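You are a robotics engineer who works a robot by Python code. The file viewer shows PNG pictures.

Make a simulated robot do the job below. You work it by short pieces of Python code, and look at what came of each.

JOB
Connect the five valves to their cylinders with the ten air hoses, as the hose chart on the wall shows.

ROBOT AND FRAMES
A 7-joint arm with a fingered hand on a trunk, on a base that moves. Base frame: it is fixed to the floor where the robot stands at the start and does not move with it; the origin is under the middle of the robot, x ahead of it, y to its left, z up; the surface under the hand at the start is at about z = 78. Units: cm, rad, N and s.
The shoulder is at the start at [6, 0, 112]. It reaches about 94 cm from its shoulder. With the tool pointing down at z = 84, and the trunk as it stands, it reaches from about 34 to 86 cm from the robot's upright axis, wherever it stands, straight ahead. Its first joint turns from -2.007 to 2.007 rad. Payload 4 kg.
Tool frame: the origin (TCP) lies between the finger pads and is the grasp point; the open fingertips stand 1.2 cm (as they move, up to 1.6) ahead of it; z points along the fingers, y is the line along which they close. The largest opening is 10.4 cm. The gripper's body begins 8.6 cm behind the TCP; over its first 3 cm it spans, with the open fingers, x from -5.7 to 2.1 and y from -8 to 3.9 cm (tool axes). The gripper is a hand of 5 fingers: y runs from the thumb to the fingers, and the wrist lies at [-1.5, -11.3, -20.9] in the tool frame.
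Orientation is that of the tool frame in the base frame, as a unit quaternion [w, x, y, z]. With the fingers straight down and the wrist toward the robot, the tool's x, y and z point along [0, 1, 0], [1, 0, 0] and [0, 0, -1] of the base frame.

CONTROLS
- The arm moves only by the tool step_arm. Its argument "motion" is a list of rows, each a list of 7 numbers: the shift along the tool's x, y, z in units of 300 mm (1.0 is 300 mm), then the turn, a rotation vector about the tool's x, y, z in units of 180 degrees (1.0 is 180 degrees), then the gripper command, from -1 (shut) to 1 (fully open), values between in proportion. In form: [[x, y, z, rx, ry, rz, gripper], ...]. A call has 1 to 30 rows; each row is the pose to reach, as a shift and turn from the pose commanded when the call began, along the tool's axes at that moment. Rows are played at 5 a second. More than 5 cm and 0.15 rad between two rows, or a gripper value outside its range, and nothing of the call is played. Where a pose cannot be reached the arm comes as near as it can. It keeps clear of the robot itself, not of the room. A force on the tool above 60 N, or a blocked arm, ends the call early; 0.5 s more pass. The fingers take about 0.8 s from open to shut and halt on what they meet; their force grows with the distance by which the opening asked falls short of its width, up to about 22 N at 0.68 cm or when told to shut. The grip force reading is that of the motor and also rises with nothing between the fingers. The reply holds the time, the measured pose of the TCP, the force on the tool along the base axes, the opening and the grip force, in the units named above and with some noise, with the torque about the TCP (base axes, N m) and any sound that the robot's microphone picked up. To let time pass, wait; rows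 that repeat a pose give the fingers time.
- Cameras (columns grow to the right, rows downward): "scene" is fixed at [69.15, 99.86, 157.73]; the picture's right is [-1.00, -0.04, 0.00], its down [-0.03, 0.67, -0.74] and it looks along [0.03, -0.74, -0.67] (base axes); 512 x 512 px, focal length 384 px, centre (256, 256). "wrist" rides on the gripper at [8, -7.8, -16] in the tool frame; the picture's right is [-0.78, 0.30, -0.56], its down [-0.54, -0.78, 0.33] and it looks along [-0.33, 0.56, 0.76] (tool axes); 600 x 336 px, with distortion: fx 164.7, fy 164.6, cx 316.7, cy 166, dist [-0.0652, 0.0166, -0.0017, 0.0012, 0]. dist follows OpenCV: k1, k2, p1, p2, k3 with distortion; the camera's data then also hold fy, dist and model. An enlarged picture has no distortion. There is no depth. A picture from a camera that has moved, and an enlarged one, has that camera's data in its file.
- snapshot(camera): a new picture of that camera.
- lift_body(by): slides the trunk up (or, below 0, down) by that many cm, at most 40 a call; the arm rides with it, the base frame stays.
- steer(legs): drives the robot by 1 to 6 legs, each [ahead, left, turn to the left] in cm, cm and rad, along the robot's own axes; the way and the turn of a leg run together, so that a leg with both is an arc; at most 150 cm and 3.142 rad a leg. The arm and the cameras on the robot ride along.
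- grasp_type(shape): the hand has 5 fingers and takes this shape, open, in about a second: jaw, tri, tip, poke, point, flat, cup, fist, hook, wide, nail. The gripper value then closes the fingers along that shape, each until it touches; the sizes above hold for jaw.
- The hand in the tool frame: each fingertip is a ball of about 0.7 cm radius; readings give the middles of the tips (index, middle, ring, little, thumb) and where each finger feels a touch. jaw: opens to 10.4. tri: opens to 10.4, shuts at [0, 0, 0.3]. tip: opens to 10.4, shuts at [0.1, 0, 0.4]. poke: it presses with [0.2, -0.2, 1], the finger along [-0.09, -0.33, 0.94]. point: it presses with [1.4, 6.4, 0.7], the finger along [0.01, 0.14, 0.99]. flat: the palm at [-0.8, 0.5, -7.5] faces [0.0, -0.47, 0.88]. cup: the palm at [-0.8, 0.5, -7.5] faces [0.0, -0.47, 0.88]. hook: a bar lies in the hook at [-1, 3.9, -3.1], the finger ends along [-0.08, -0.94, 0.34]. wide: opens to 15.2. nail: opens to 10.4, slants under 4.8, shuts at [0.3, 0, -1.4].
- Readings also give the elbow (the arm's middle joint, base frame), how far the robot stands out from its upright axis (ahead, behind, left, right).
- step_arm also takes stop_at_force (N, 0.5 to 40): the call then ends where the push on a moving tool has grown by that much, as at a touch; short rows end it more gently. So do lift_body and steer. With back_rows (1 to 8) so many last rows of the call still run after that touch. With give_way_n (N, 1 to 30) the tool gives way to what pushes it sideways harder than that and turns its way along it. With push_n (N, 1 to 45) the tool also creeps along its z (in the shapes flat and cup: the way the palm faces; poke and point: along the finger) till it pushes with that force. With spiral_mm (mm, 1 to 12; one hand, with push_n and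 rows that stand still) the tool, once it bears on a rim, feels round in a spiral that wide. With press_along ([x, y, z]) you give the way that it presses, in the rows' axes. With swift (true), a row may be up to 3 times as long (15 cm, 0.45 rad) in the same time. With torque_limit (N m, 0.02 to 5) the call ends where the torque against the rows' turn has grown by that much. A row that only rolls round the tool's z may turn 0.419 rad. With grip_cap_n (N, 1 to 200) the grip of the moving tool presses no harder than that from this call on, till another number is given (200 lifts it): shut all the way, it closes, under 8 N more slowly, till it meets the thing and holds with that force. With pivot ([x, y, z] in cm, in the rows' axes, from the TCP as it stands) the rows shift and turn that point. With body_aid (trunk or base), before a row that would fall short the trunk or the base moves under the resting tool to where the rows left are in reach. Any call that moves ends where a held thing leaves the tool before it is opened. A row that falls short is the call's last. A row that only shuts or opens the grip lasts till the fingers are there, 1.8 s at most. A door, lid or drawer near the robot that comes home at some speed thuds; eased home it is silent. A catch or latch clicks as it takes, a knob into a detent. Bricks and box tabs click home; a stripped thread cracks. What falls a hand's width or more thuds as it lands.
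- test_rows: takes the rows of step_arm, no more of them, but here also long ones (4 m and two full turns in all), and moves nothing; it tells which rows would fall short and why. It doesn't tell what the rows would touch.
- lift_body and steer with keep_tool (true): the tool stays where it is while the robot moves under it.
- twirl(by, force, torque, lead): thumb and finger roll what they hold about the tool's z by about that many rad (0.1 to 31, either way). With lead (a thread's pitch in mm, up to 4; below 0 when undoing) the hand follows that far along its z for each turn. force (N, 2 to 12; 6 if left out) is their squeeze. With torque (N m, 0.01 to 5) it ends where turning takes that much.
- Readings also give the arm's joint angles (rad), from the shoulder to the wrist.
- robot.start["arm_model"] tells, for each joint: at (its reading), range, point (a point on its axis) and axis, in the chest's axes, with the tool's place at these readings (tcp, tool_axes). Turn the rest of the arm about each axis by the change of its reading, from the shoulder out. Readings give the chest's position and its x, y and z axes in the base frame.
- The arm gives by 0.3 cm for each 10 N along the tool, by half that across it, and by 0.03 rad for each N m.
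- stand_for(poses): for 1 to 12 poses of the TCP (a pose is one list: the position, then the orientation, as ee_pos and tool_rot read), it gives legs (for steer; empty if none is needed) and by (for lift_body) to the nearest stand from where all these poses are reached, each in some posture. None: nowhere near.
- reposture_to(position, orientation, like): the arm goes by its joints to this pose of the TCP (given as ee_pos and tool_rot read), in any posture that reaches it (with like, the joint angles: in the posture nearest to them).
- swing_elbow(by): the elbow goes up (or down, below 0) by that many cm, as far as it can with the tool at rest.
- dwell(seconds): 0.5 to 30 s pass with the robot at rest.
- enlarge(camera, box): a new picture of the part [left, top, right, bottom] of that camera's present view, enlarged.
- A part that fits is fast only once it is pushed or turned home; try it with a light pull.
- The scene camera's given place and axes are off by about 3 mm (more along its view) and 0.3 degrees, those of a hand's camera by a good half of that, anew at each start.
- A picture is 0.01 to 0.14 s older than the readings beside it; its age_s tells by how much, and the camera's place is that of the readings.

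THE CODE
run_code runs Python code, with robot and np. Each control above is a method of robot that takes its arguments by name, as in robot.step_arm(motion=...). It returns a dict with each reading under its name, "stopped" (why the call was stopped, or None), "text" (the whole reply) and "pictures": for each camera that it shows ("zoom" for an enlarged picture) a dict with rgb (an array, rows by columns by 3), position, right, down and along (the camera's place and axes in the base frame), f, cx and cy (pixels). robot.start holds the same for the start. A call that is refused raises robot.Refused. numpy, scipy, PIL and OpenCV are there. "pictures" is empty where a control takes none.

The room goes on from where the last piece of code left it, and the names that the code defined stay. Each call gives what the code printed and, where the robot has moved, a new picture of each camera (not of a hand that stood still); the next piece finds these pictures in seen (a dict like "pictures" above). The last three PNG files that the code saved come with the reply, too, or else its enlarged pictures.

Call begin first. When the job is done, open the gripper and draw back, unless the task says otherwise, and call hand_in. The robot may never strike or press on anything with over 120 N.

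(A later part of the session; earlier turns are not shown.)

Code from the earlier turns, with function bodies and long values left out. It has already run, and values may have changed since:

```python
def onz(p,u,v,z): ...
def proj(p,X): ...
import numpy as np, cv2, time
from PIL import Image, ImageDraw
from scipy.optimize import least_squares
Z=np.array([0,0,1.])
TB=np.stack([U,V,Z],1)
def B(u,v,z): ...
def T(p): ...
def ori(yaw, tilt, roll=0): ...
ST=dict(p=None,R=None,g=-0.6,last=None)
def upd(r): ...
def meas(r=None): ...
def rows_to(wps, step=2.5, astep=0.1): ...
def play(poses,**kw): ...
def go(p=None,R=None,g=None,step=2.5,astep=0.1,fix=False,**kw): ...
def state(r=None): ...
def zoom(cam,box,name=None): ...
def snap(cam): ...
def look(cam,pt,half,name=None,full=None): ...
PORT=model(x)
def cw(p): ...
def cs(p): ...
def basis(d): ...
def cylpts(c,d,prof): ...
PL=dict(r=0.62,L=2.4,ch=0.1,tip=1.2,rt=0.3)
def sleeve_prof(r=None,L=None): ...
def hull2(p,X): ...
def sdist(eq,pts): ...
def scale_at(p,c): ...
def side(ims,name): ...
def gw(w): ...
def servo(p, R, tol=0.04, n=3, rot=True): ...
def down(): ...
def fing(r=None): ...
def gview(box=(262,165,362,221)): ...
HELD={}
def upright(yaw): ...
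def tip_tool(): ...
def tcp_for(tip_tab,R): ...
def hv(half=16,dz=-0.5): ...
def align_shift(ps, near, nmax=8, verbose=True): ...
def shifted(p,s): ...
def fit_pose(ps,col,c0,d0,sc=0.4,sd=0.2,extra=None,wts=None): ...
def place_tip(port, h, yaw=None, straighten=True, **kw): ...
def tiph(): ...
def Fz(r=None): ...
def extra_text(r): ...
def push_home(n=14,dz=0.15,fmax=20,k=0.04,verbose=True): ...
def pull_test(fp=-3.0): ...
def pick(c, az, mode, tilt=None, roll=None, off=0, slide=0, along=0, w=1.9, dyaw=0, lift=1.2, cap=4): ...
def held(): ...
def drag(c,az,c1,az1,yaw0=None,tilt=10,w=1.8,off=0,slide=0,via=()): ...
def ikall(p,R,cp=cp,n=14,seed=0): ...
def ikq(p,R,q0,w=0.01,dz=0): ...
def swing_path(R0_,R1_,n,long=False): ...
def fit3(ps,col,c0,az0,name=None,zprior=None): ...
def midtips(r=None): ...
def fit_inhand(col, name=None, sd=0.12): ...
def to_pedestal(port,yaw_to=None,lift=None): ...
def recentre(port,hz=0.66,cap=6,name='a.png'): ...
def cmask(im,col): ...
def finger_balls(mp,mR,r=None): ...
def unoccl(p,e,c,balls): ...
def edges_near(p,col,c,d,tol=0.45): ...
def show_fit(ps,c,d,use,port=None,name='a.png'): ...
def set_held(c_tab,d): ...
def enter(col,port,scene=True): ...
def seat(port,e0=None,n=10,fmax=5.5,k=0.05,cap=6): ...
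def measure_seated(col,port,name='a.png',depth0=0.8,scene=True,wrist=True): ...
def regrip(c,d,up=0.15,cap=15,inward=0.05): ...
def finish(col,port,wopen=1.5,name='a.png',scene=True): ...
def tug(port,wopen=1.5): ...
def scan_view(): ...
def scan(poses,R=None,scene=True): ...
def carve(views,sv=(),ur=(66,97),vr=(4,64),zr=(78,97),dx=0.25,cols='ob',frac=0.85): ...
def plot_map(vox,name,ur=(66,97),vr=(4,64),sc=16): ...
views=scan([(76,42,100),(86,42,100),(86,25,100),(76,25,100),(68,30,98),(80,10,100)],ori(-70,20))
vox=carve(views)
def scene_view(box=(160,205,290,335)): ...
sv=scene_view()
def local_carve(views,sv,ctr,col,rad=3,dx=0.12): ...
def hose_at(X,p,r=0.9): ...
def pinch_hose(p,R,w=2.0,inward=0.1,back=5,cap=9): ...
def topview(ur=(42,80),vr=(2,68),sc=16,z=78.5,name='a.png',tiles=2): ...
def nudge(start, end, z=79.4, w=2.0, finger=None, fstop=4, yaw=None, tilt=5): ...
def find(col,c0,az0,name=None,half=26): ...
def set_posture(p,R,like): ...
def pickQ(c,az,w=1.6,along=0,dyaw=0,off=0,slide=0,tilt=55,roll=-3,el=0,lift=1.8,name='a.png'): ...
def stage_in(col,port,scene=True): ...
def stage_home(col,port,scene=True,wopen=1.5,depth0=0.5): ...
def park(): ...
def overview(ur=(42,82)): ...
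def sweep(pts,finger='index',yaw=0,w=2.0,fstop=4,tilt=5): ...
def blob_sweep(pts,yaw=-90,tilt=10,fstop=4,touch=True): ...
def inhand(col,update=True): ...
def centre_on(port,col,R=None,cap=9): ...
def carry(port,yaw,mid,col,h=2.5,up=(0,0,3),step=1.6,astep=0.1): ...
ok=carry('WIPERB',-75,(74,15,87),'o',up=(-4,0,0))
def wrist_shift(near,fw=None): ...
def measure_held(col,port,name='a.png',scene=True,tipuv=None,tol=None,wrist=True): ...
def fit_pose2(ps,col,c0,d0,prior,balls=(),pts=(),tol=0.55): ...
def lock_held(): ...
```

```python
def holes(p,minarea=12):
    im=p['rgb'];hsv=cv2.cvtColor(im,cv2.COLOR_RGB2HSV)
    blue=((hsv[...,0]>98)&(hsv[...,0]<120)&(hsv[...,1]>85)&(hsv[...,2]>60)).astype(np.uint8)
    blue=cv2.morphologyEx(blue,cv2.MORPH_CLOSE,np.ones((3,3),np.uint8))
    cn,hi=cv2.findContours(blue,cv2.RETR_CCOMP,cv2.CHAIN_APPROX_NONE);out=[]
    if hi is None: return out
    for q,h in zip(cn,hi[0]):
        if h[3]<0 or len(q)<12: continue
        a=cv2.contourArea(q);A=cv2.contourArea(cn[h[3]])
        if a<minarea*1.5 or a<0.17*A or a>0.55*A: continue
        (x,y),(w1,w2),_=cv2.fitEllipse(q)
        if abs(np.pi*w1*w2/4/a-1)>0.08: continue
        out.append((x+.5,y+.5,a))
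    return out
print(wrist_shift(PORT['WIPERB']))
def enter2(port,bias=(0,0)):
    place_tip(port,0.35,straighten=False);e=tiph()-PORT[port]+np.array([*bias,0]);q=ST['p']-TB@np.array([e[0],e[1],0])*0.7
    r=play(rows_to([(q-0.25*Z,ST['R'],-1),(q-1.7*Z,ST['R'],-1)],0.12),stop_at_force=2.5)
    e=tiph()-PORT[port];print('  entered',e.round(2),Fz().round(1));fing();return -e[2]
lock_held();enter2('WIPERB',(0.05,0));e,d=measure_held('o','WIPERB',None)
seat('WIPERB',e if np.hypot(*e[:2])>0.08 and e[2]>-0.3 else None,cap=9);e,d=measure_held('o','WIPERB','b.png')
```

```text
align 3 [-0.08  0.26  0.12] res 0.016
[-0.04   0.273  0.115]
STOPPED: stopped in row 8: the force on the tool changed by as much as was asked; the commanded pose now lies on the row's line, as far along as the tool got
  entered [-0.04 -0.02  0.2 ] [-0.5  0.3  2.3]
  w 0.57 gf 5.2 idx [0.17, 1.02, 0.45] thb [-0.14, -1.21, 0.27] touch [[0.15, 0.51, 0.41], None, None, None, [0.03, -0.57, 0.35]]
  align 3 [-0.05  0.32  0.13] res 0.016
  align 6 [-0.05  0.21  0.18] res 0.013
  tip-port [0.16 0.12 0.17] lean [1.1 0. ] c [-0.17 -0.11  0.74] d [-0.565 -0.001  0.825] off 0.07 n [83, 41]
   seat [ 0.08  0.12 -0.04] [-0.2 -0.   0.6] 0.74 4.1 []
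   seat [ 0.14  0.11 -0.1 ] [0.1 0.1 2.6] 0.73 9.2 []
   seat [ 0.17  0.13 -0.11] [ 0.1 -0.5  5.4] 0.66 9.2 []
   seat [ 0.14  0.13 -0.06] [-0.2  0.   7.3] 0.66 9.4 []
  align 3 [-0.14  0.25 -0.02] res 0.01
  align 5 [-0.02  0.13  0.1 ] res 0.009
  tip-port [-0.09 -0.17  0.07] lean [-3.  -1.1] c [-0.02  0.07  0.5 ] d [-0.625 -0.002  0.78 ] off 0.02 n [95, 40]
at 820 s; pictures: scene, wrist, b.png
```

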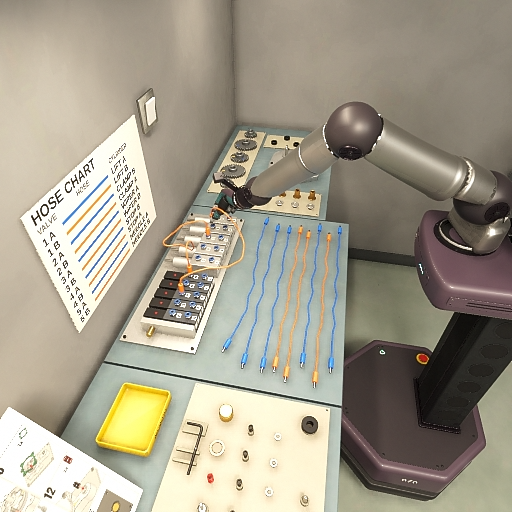

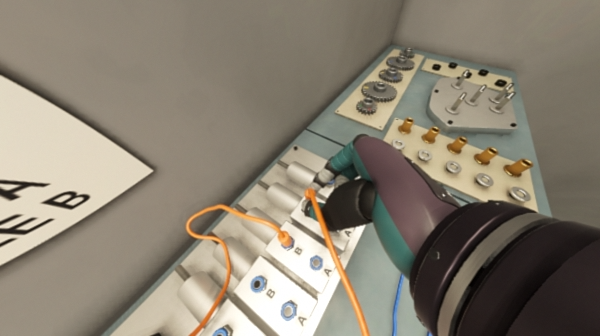

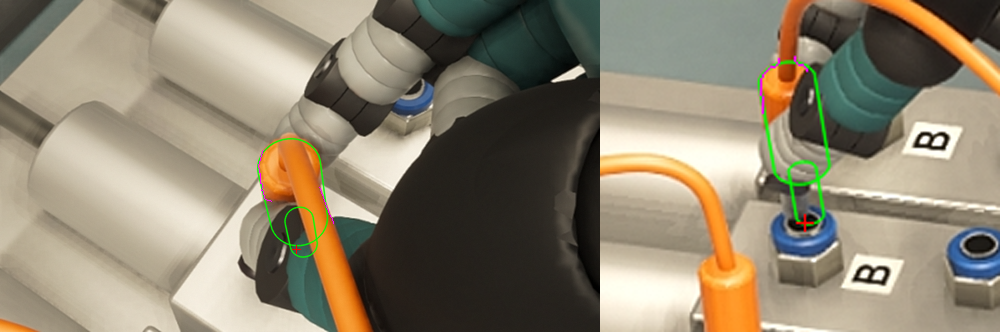

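```python
def crop_pt(uv,z):
    x0,y0,p=HELD['crop'];return T(onz(p,(uv[0]-600)/2+x0,uv[1]/2+y0,z))
e=crop_pt((796,214),PORT['WIPERB'][2])-PORT['WIPERB'];print(e)
m0=meas()[0]
r=play([(ST['p']+0.35*Z,ST['R'],-1),(ST['p']+0.7*Z,ST['R'],-1),(ST['p']+0.7*Z,ST['R'],-1)]);print(T(meas()[0]-m0),Fz())
print(servo(m0+0.3*Z-TB@np.array([e[0],e[1],0]),meas()[1],tol=0.06,rot=False))
e,d=measure_held('o','WIPERB','a.png')
r=go(T(ST['p'])-[0,0,1.5],step=0.12,stop_at_force=2.5);print(T(meas()[0]-m0),Fz())
e,d=measure_held('o','WIPERB','b.png')
```

```text
[ 0.257 -0.254  0.   ]
[0.002 0.051 0.28 ] [-0.162  0.379 -0.7  ]
[0.112 0.162 0.17 ]
  align 3 [-0.15  0.37  0.01] res 0.015
  align 5 [-0.02  0.12  0.1 ] res 0.009
  tip-port [-0.68 -0.01  0.21] lean [-5.6 -1.8] c [-0.1   0.07  0.48] d [-0.661  0.001  0.751] off 0.03 n [102, 39]
STOPPED: stopped in row 4: the force on the tool changed by as much as was asked; the commanded pose now lies on the row's line, as far along as the tool got
[-0.396  0.068  0.14 ] [ 0.735 -0.794  1.1  ]
  align 3 [-0.11  0.29  0.07] res 0.012
  align 5 [-0.02  0.12  0.09] res 0.009
  tip-port [-0.45  0.01  0.16] lean [-3.3 -0.9] c [-0.06  0.02  0.64] d [-0.627 -0.005  0.779] off 0.16 n [102, 41]
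at 824 s; pictures: scene, wrist, a.png, b.png
```

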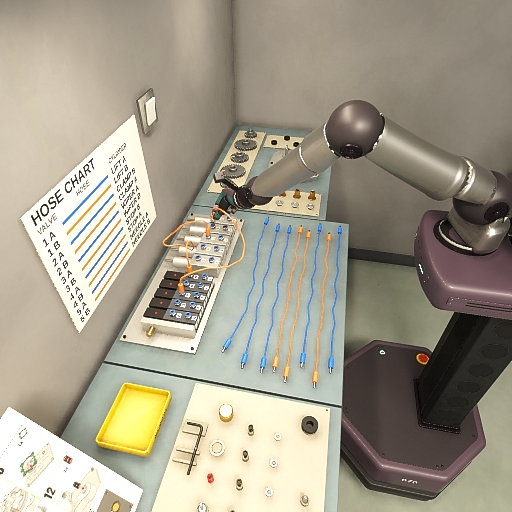

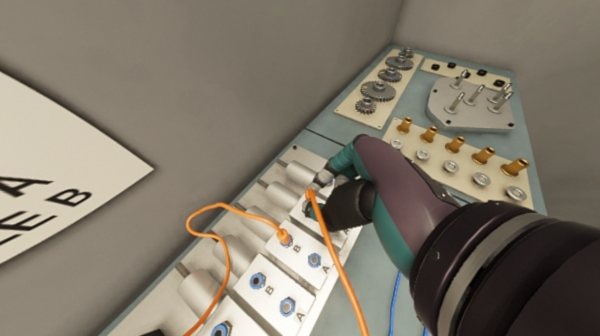

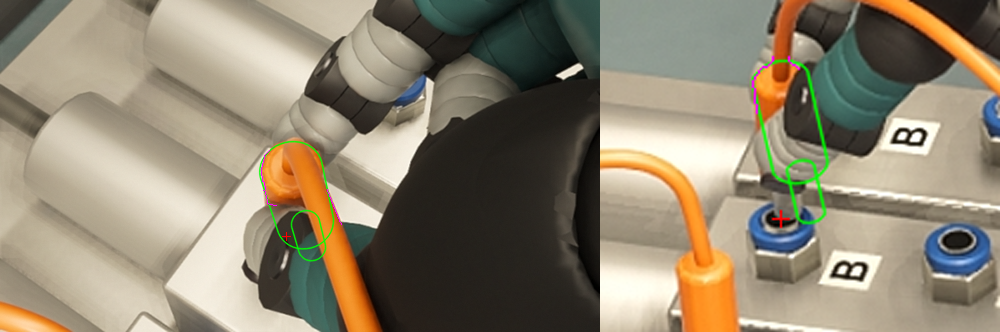

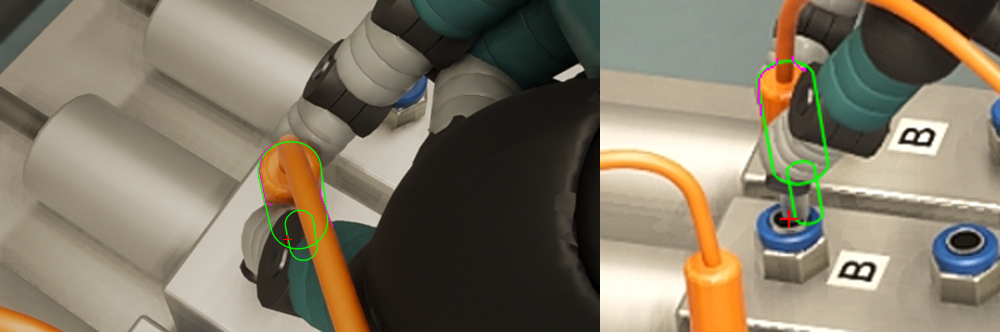

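```python
def portview(port,name=None,half=14,marks=True):
    near=PORT[port];pb=cs(look('scene',near,36));ss=align_shift([pb],near,verbose=False)
    p=shifted(cs(look('scene',near+[0,0,0.6],half)),ss);im=p['rgb'].copy();HELD['pv']=p
    if marks:
        for z,colr in ((0,(255,0,0)),):
            q=proj(p,cylpts(B(*near)+z*Z,Z,[(0,0.3)]))
            for a in q[::3]: cv2.circle(im,(int(a[0]),int(a[1])),1,colr,-1)
    im=im[106:406,106:406]
    if name: Image.fromarray(im).save(name)
    return im
i0=portview('WIPERB')
m0=meas()[0]
r=play([(ST['p']+0.2*Z,ST['R'],-1)]*2+[(ST['p']+0.2*Z+B(0.12,0.3,0),ST['R'],-1)]*3);print(T(meas()[0]-m0),Fz())
i1=portview('WIPERB')
r=go(T(ST['p'])-[0,0,1.3],step=0.1,stop_at_force=2.5);print(T(meas()[0]-m0),Fz());fing()
side([i0,i1,portview('WIPERB')],'a.png')
```

```text
[0.159 0.208 0.18 ] [-0.257  0.404  0.04 ]
STOPPED: stopped in row 9: the force on the tool changed by as much as was asked; the commanded pose now lies on the row's line, as far along as the tool got
[ 0.192  0.193 -0.4  ] [-0.612 -0.605  0.6  ]
  w 0.8 gf 5.4 idx [0.09, 1.1, 0.35] thb [-0.11, -1.26, 0.32] touch [[0.12, 0.57, 0.39], None, None, None, [0.01, -0.64, 0.25]]
at 828 s; pictures: scene, wrist, a.png
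```

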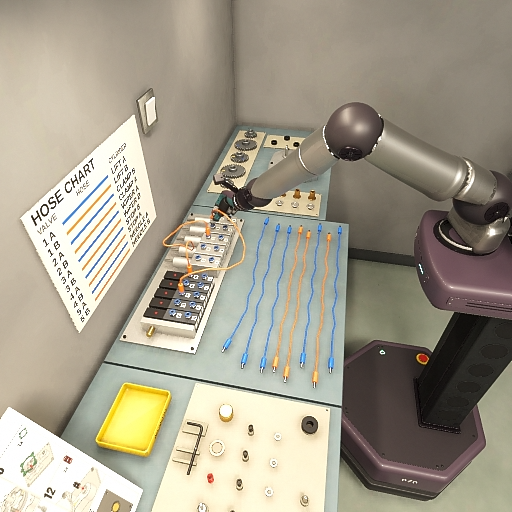

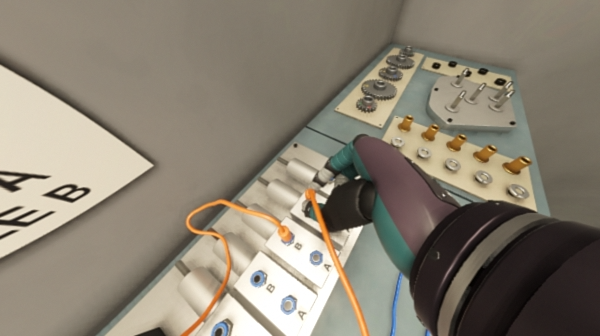

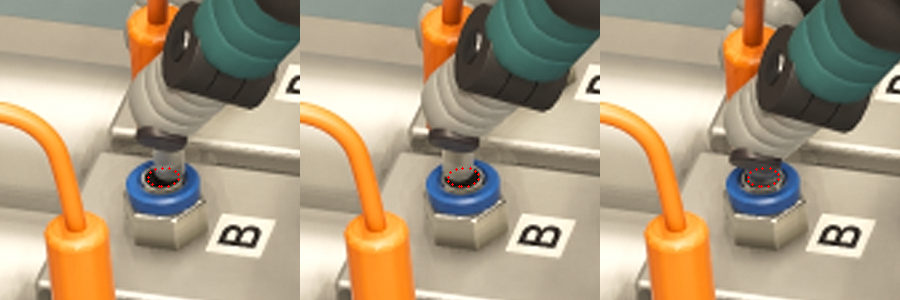

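```python
seat('WIPERB',None,cap=9)
stage_home('o','WIPERB')
```

```text
seat [-0.42  0.28 -0.32] [-0.2  0.1  2. ] 0.68 3.7 []
   seat [-0.39  0.13 -0.34] [-0.4 -0.1  2.9] 0.59 9.0 []
   seat [-0.39  0.14 -0.36] [ 0.  -0.4  3.5] 0.53 9.1 []
   seat [-0.32  0.22 -0.42] [ 0.2 -0.2  4.5] 0.53 9.1 []
   seat [-0.34  0.05 -0.6 ] [-0.3 -0.2  5.2] 0.53 9.6 []
   seat [-0.31  0.05 -0.65] [-0.4 -0.2  6.5] 0.53 9.0 []
  align 2 [-0.13  0.23  0.04] res 0.009
  align 5 [-0.03  0.14  0.11] res 0.011
   WIPERB tip-port [-0.01 -0.02 -0.64] lean [ 0.8 -1.1] n [142, 58]
  w 0.34 gf 4.9 idx [0.09, 1.03, 0.48] thb [0.01, -1.23, 0.27] touch [[0.09, 0.5, 0.42], None, None, None, [0.01, -0.62, 0.36]]
  regrip [ 0.06  0.12 -0.06] [-0.2  0.3  0.4] [-0.4  1.   0.1]
  w 0.38 gf 15.3 idx [0.08, 0.91, 0.39] thb [-0.08, -1.13, 0.34] touch [[-0.02, 0.54, 0.38], None, None, None, [0.06, -0.56, 0.41]]
   [84.45 18.6  86.41] tips [84.65 18.76 86.13] F [-0.3  0.8  2.4] 0.42 15.4 []
   [84.57 18.55 86.16] tips [84.77 18.71 85.88] F [-0.6  1.2  4.2] 0.43 15.3 []
   [84.59 18.57 86.11] tips [84.79 18.73 85.83] F [-0.8  1.   6.3] 0.46 14.5 []
   [84.42 18.63 86.18] tips [84.64 18.83 85.92] F [-0.6  0.2  6.3] 0.46 15.0 []
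   [84.44 18.59 85.98] tips [84.65 18.79 85.72] F [-0.1  0.   8.5] 0.46 14.6 []
   [84.38 18.64 86.02] tips [84.6  18.85 85.82] F [-0.5  0.4 10.1] 0.46 14.8 []
   [84.38 18.67 85.9 ] tips [84.59 18.87 85.7 ] F [ 0.2 -0.3 10.8] 0.5 14.9 []
   [84.38 18.53 85.61] tips [84.59 18.74 85.41] F [ 0. -0.  9.] 0.49 15.2 ['heard: snap']
   [84.39 18.57 85.56] tips [84.55 18.8  85.29] F [0.3 0.4 9.7] 0.46 14.9 []
  tug WIPERB True [-0.3  1.8 -4.2] rise 0.11 []
  align 2 [-0.02  0.41 -0.06] res 0.011
  align 5 [-0.02  0.13  0.1 ] res 0.01
   WIPERB tip-port [ 0.    0.05 -1.28] lean [-0.5  1.8] n [243, 148]
RESULT WIPERB snap True tug True depth 1.28
at 858 s; pictures: scene, wrist, a.png, c.png
```

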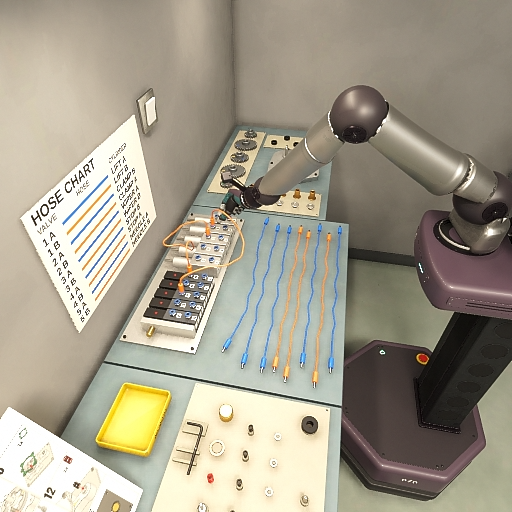

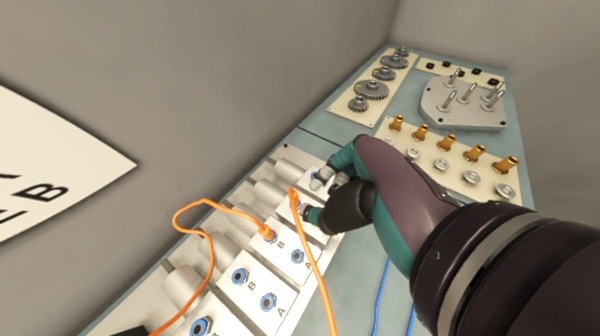

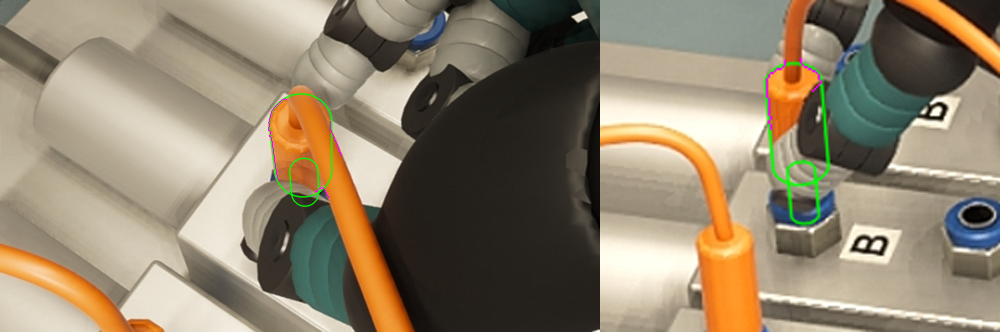

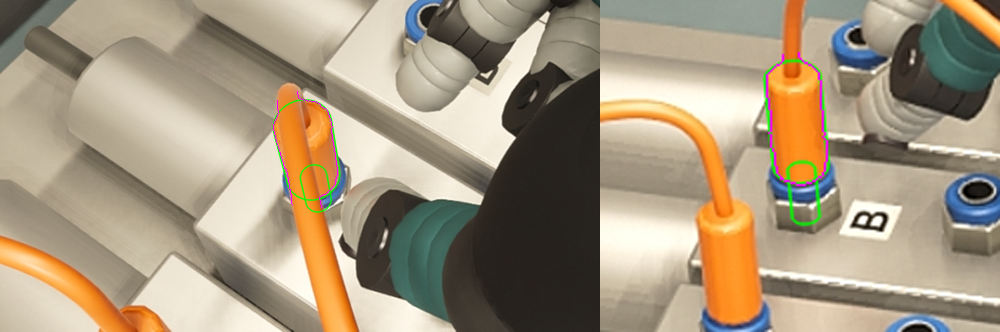

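```python
def scan_view():
    f=cw(snap('wrist'));return f,[cw(zoom('wrist',box)) for box in ((130,168,430,336),(130,60,430,228))]
go(T(ST['p'])+[-2,-4,4],step=1,stop_at_force=4);go(T(ST['p'])+[-2,-2,10],step=2)
def fullscan(name='a.png',cols='ob',poses=[(80,12,101),(86,26,102),(76,28,101),(68,38,100),(78,46,101),(86,42,102)]):
    global views,sv,vox
    views=scan(poses,ori(-70,20));go((66,30,104),step=3.5);go((64,4,106),ori(-40,20),step=3.5);sv=[scene_view((150,195,290,335))]
    vox=carve(views,sv,cols=cols)
    for col in vox:
        m=cv2.dilate(cmask(sv[0]['rgb'],col),np.ones((5,5),np.uint8));v=vox[col];q=np.clip(proj(sv[0],v@TB.T),0,511).astype(int);vox[col]=v[m[q[:,1],q[:,0]]>0]
    plot_map(vox,name);Image.fromarray(sv[0]['rgb']).save('b.png')
fullscan(cols='o')
```

```text
at 880 s; pictures: scene, wrist, a.png, b.png
```

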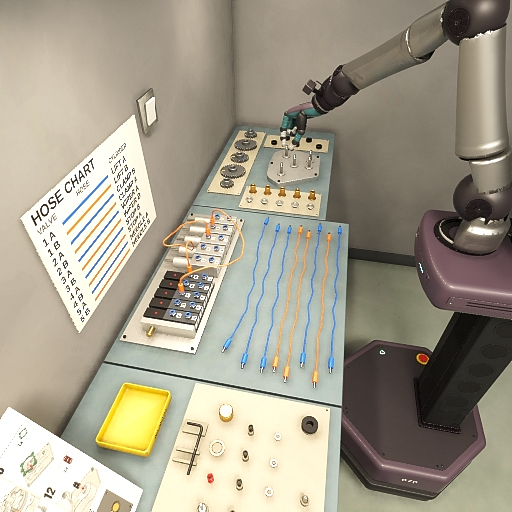

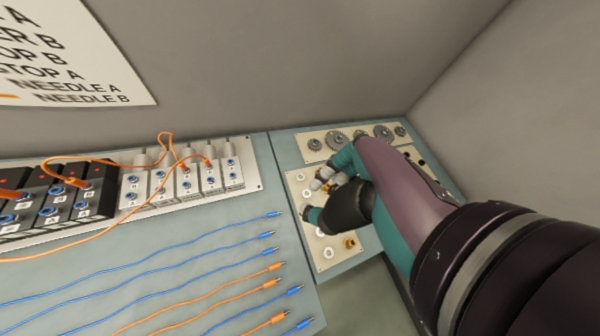

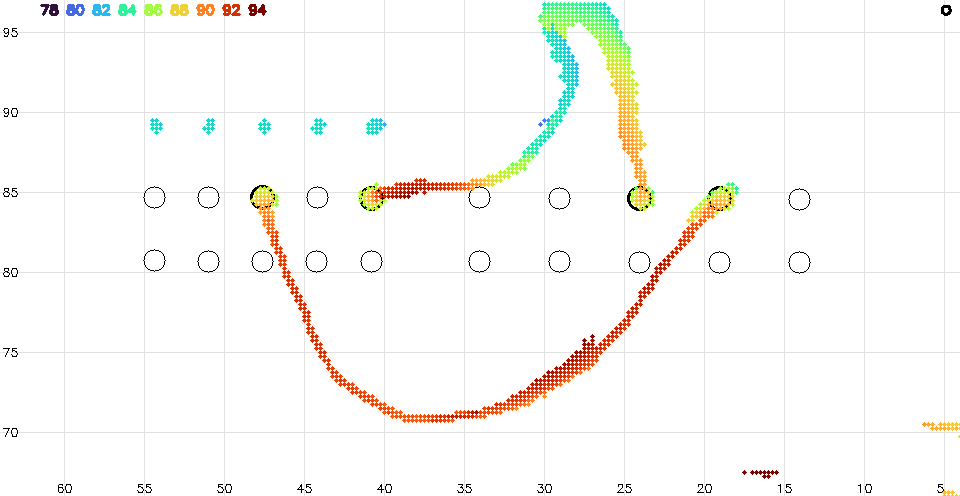

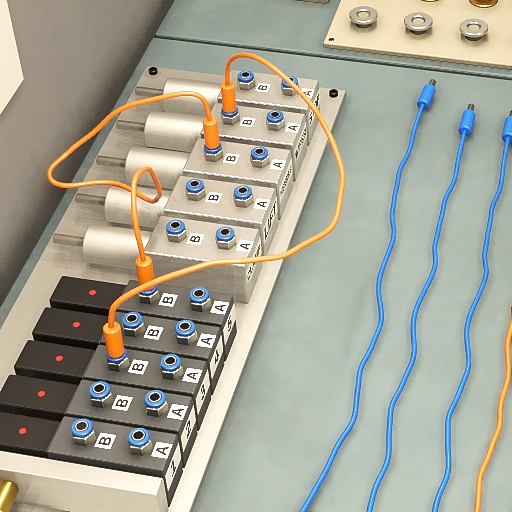

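```python
X=local_carve(views,sv,(71,35,91),'o',3.5);p,dh,n=hose_at(X,(71,35,90.8),1.2);print(p,dh,n)
Rf=ori(0,0,-20)
go((66,30,104),Rf,step=3)
i0,i1=pinch_hose(p,Rf,w=2.6,back=4)
for q in [(75,34,98),(84,33,102.5),(91,33,99),(93.5,33,92)]:
    r=go(q,step=1.2,stop_at_force=4);print(Fz().round(1))
    if r['stopped']:break
side([i0,i1],'a.png');Image.fromarray(zoom('scene',(140,185,290,335))['rgb']).save('c.png')
```

```text
[71.061 35.013 90.907] [ 0.128 -0.992 -0.016] 887
at [ 0.03 -0.05  0.1 ] [-0.2  0.1  0. ]
  w 0.0 gf 9.4 idx [0.36, 0.56, 0.52] thb [0.24, -0.85, 0.33] touch None
[ 0.5 -0.2 -0.4]
[-0.1  0.4 -0.3]
[-0.5 -0.3  0.3]
[ 0.1 -0.1  0.9]
at 907 s; pictures: scene, wrist, a.png, c.png
```

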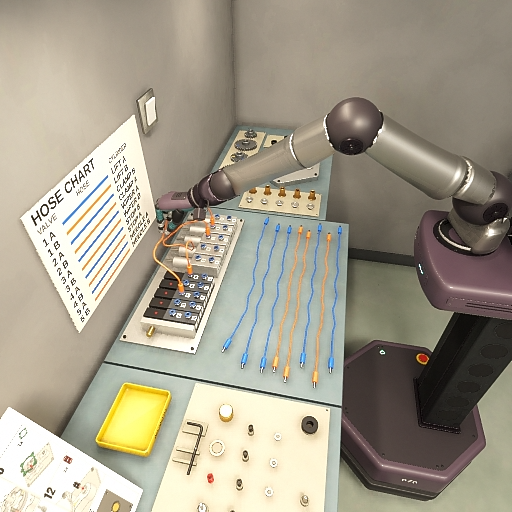

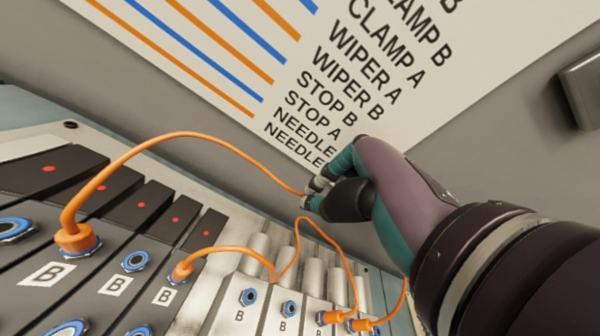

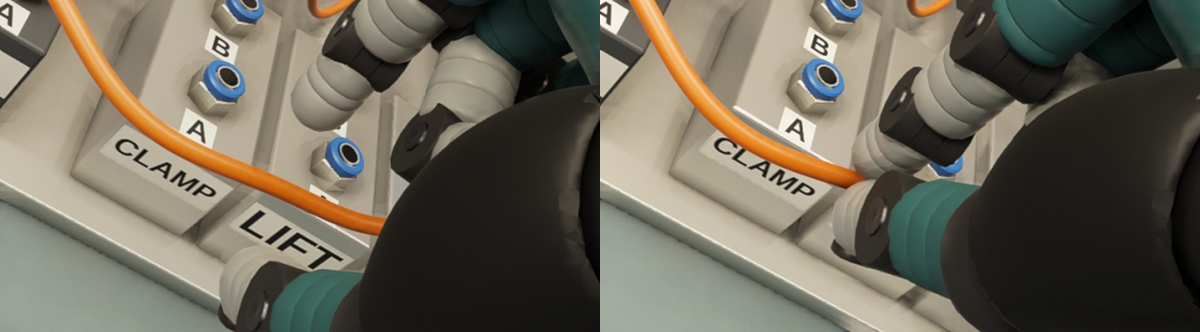

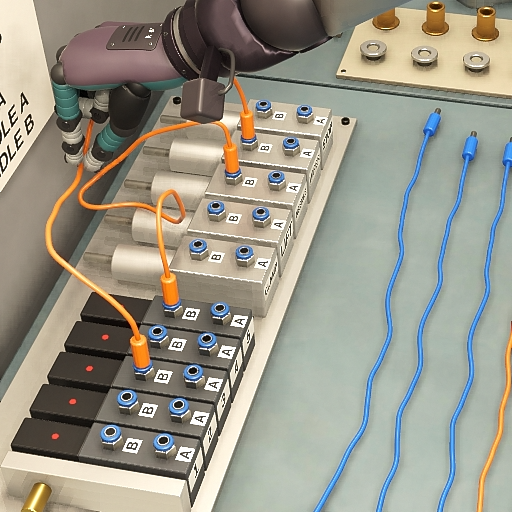

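```python
r=go((93.3,33,89),step=1,stop_at_force=4)
play([(ST['p'],ST['R'],gw(2.4))]*3);r=go(T(ST['p'])+[-1.5,0,9],step=1.2,stop_at_force=4);go((76,30,104),step=2.5);go((64,4,106),ori(-40,20),step=3.5);upd(robot.dwell(seconds=1))
overview()
```

```text
at 920 s; pictures: scene, wrist, a.png, b.png
```

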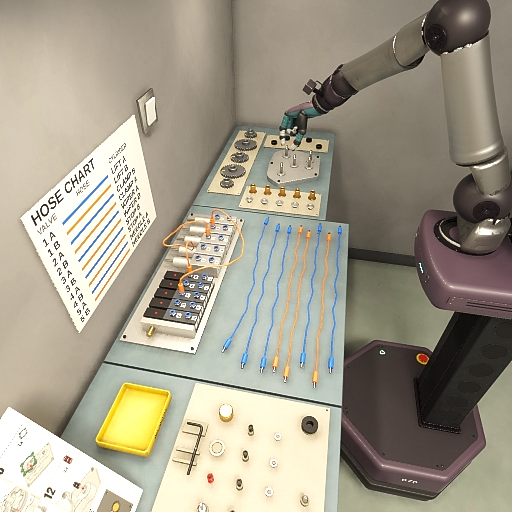

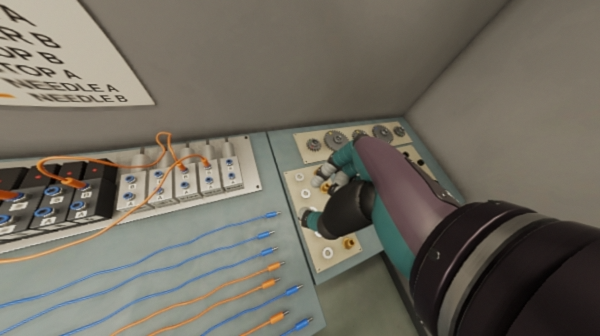

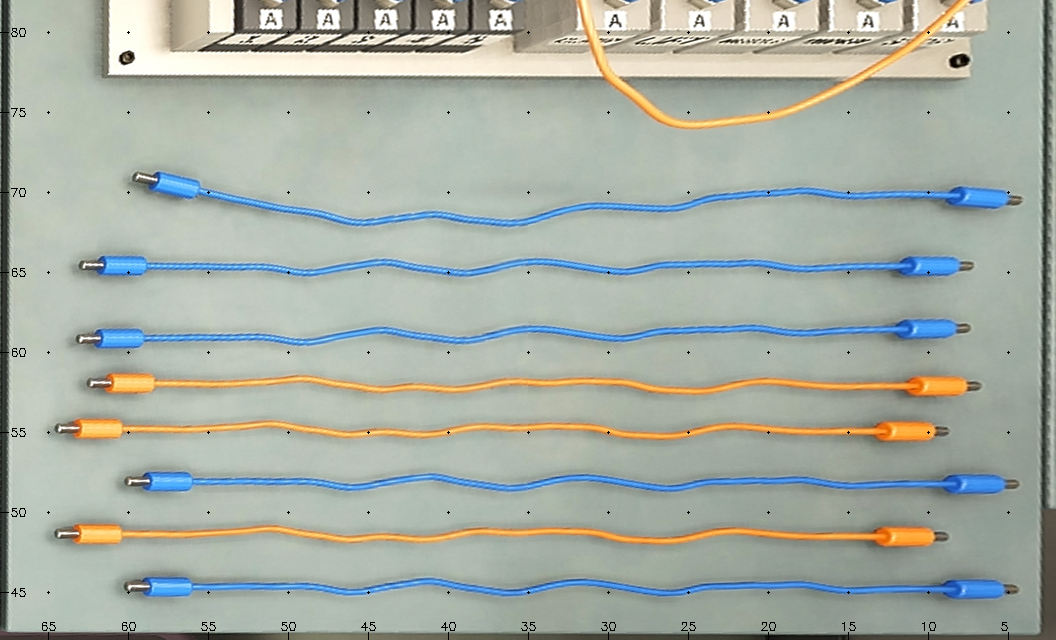

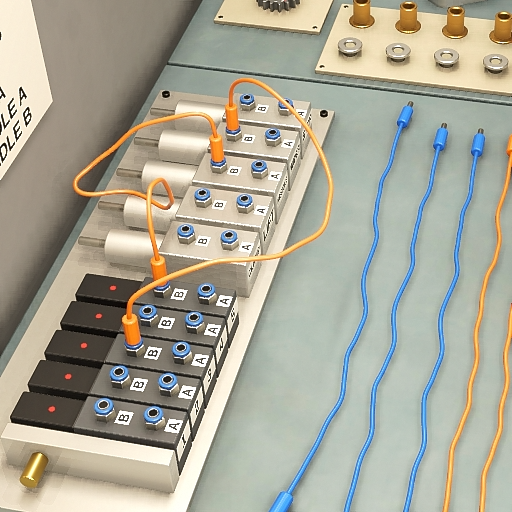

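```python
sv=[scene_view((150,195,290,335))]
go((66,30,104),Rf,step=3)
i0,i1=pinch_hose((71.06,35,90.9),Rf,w=3.0,back=4)
for q in [(75,34,98),(84,33,102.5),(91,33,99),(93.5,33,92),(93.5,33,88)]:
    r=go(q,step=1.5,stop_at_force=4)
    if r['stopped']:break
ims=[zoom('scene',(140,185,260,305))['rgb']]
play([(ST['p'],ST['R'],gw(3.0))]*3);upd(robot.dwell(seconds=1));ims.append(zoom('scene',(140,185,260,305))['rgb'])
go(T(ST['p'])+[-1,0,4],step=1,stop_at_force=4);upd(robot.dwell(seconds=1));ims.append(zoom('scene',(140,185,260,305))['rgb'])
side([i0,i1],'a.png');side(ims,'b.png')
```

```text
at [ 0.12 -0.   -0.02] [ 0.4 -0.2  1.1]
  w 0.03 gf 8.8 idx [0.19, 0.49, 0.35] thb [0.07, -0.93, 0.4] touch None
at 953 s; pictures: scene, wrist, a.png, b.png
```

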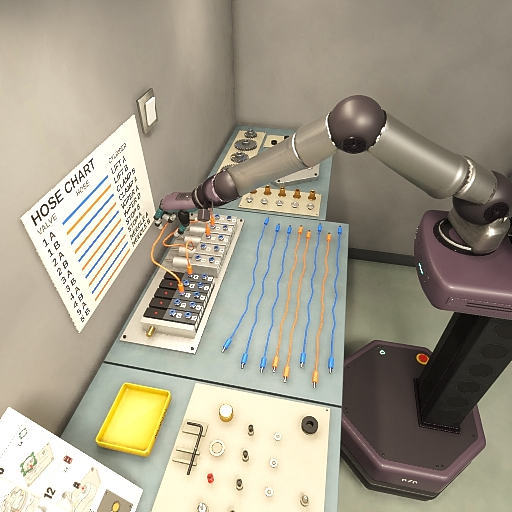

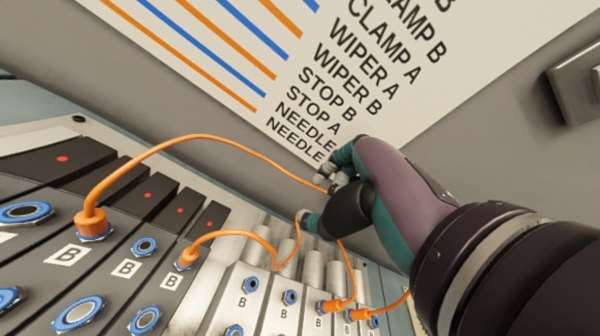

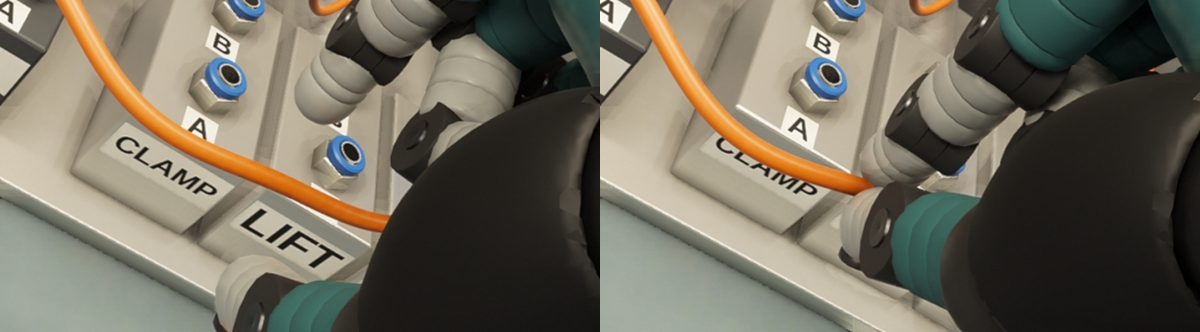

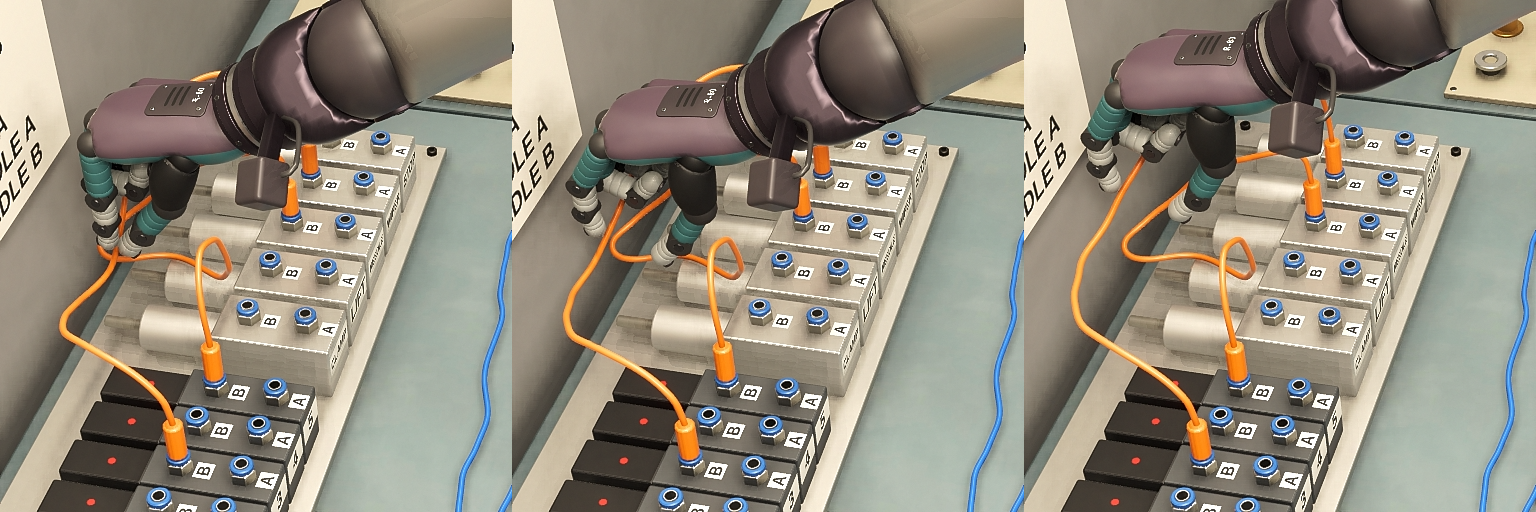

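```python
ims=[]
for i in range(3):
    go(T(ST['p'])+[0,0,4.5],step=1,stop_at_force=4);upd(robot.dwell(seconds=1));ims.append(zoom('scene',(120,160,270,310))['rgb'])
side(ims,'b.png');state()
```

```text
t 963.4 tcp [ 92.56  33.03 105.41] F [-0.2  0.1 -0. ] M [0.03 0.   0.  ] w 3.34 gf 0.0 q [ 0.37  0.86  0.62  1.25  1.81 -0.3  -2.17] elb [ 43.  23. 135.] chest [ 12.9  32.4 111.7]
at 963 s; pictures: scene, wrist, b.png
```

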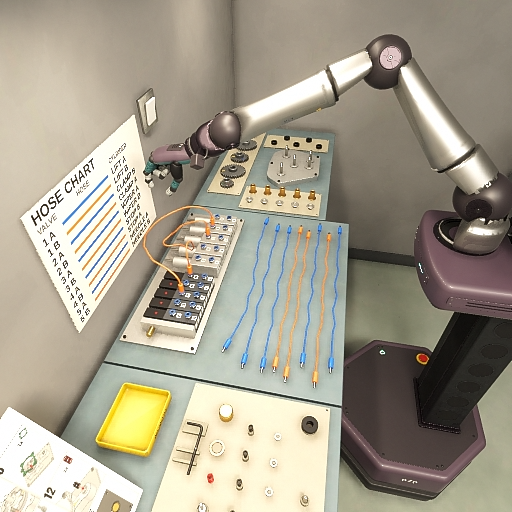

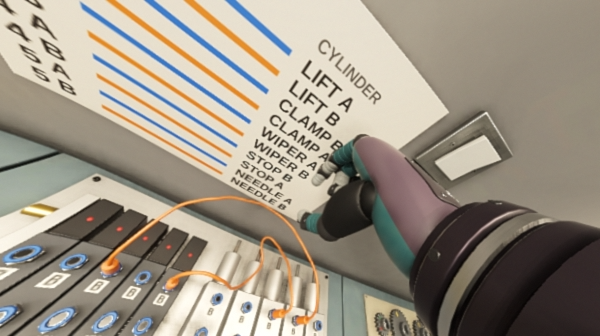

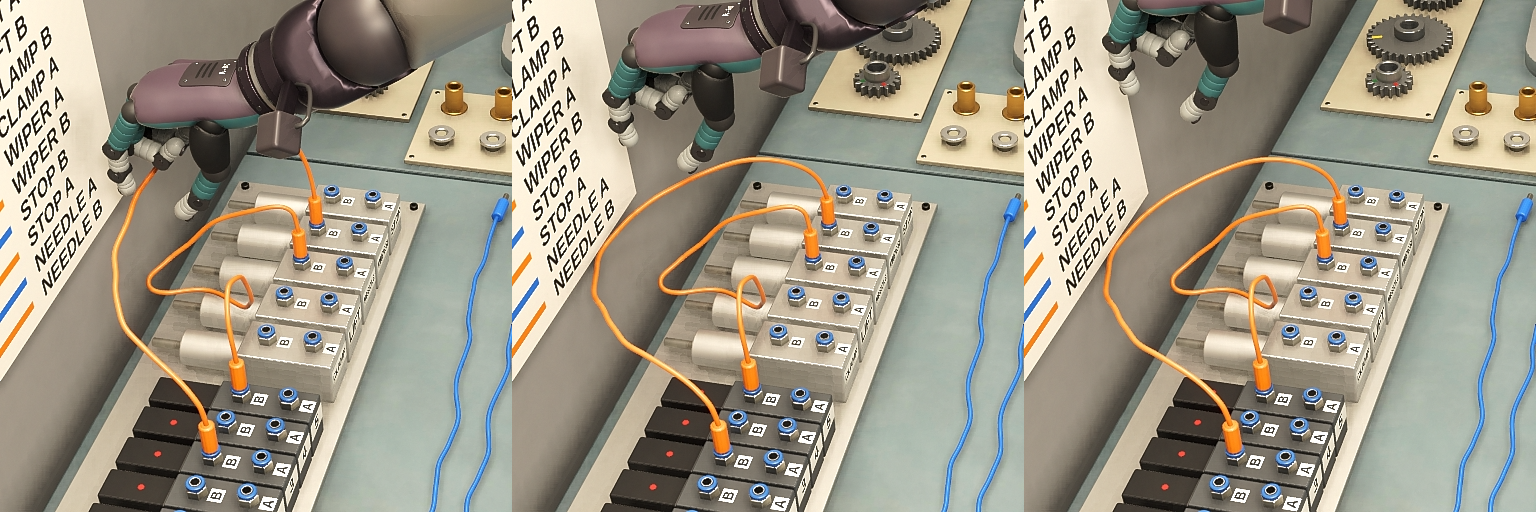

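```python
import inspect
HELD['tight']=False
go((76,30,107)); go((64,4,106),ori(-40,20),step=3.5)
overview()
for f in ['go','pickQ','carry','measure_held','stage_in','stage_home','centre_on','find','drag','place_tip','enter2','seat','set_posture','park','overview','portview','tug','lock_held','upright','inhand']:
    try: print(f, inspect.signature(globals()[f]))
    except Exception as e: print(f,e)
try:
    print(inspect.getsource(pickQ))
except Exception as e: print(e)
```

```text
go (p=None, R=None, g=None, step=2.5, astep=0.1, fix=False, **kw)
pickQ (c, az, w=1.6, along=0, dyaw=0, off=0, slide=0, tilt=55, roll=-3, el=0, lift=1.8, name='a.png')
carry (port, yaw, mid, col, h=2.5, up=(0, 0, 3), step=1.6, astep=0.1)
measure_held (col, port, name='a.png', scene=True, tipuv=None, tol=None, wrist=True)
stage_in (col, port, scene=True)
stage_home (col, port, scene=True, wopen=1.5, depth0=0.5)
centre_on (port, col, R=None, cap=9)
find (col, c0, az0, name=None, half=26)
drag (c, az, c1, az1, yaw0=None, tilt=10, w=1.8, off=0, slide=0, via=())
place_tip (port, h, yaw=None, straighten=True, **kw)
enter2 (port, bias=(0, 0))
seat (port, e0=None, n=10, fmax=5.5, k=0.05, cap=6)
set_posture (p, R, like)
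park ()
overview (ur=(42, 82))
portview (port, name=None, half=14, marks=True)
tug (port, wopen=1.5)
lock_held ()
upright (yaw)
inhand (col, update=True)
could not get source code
at 968 s; pictures: scene, wrist, a.png, b.png
```

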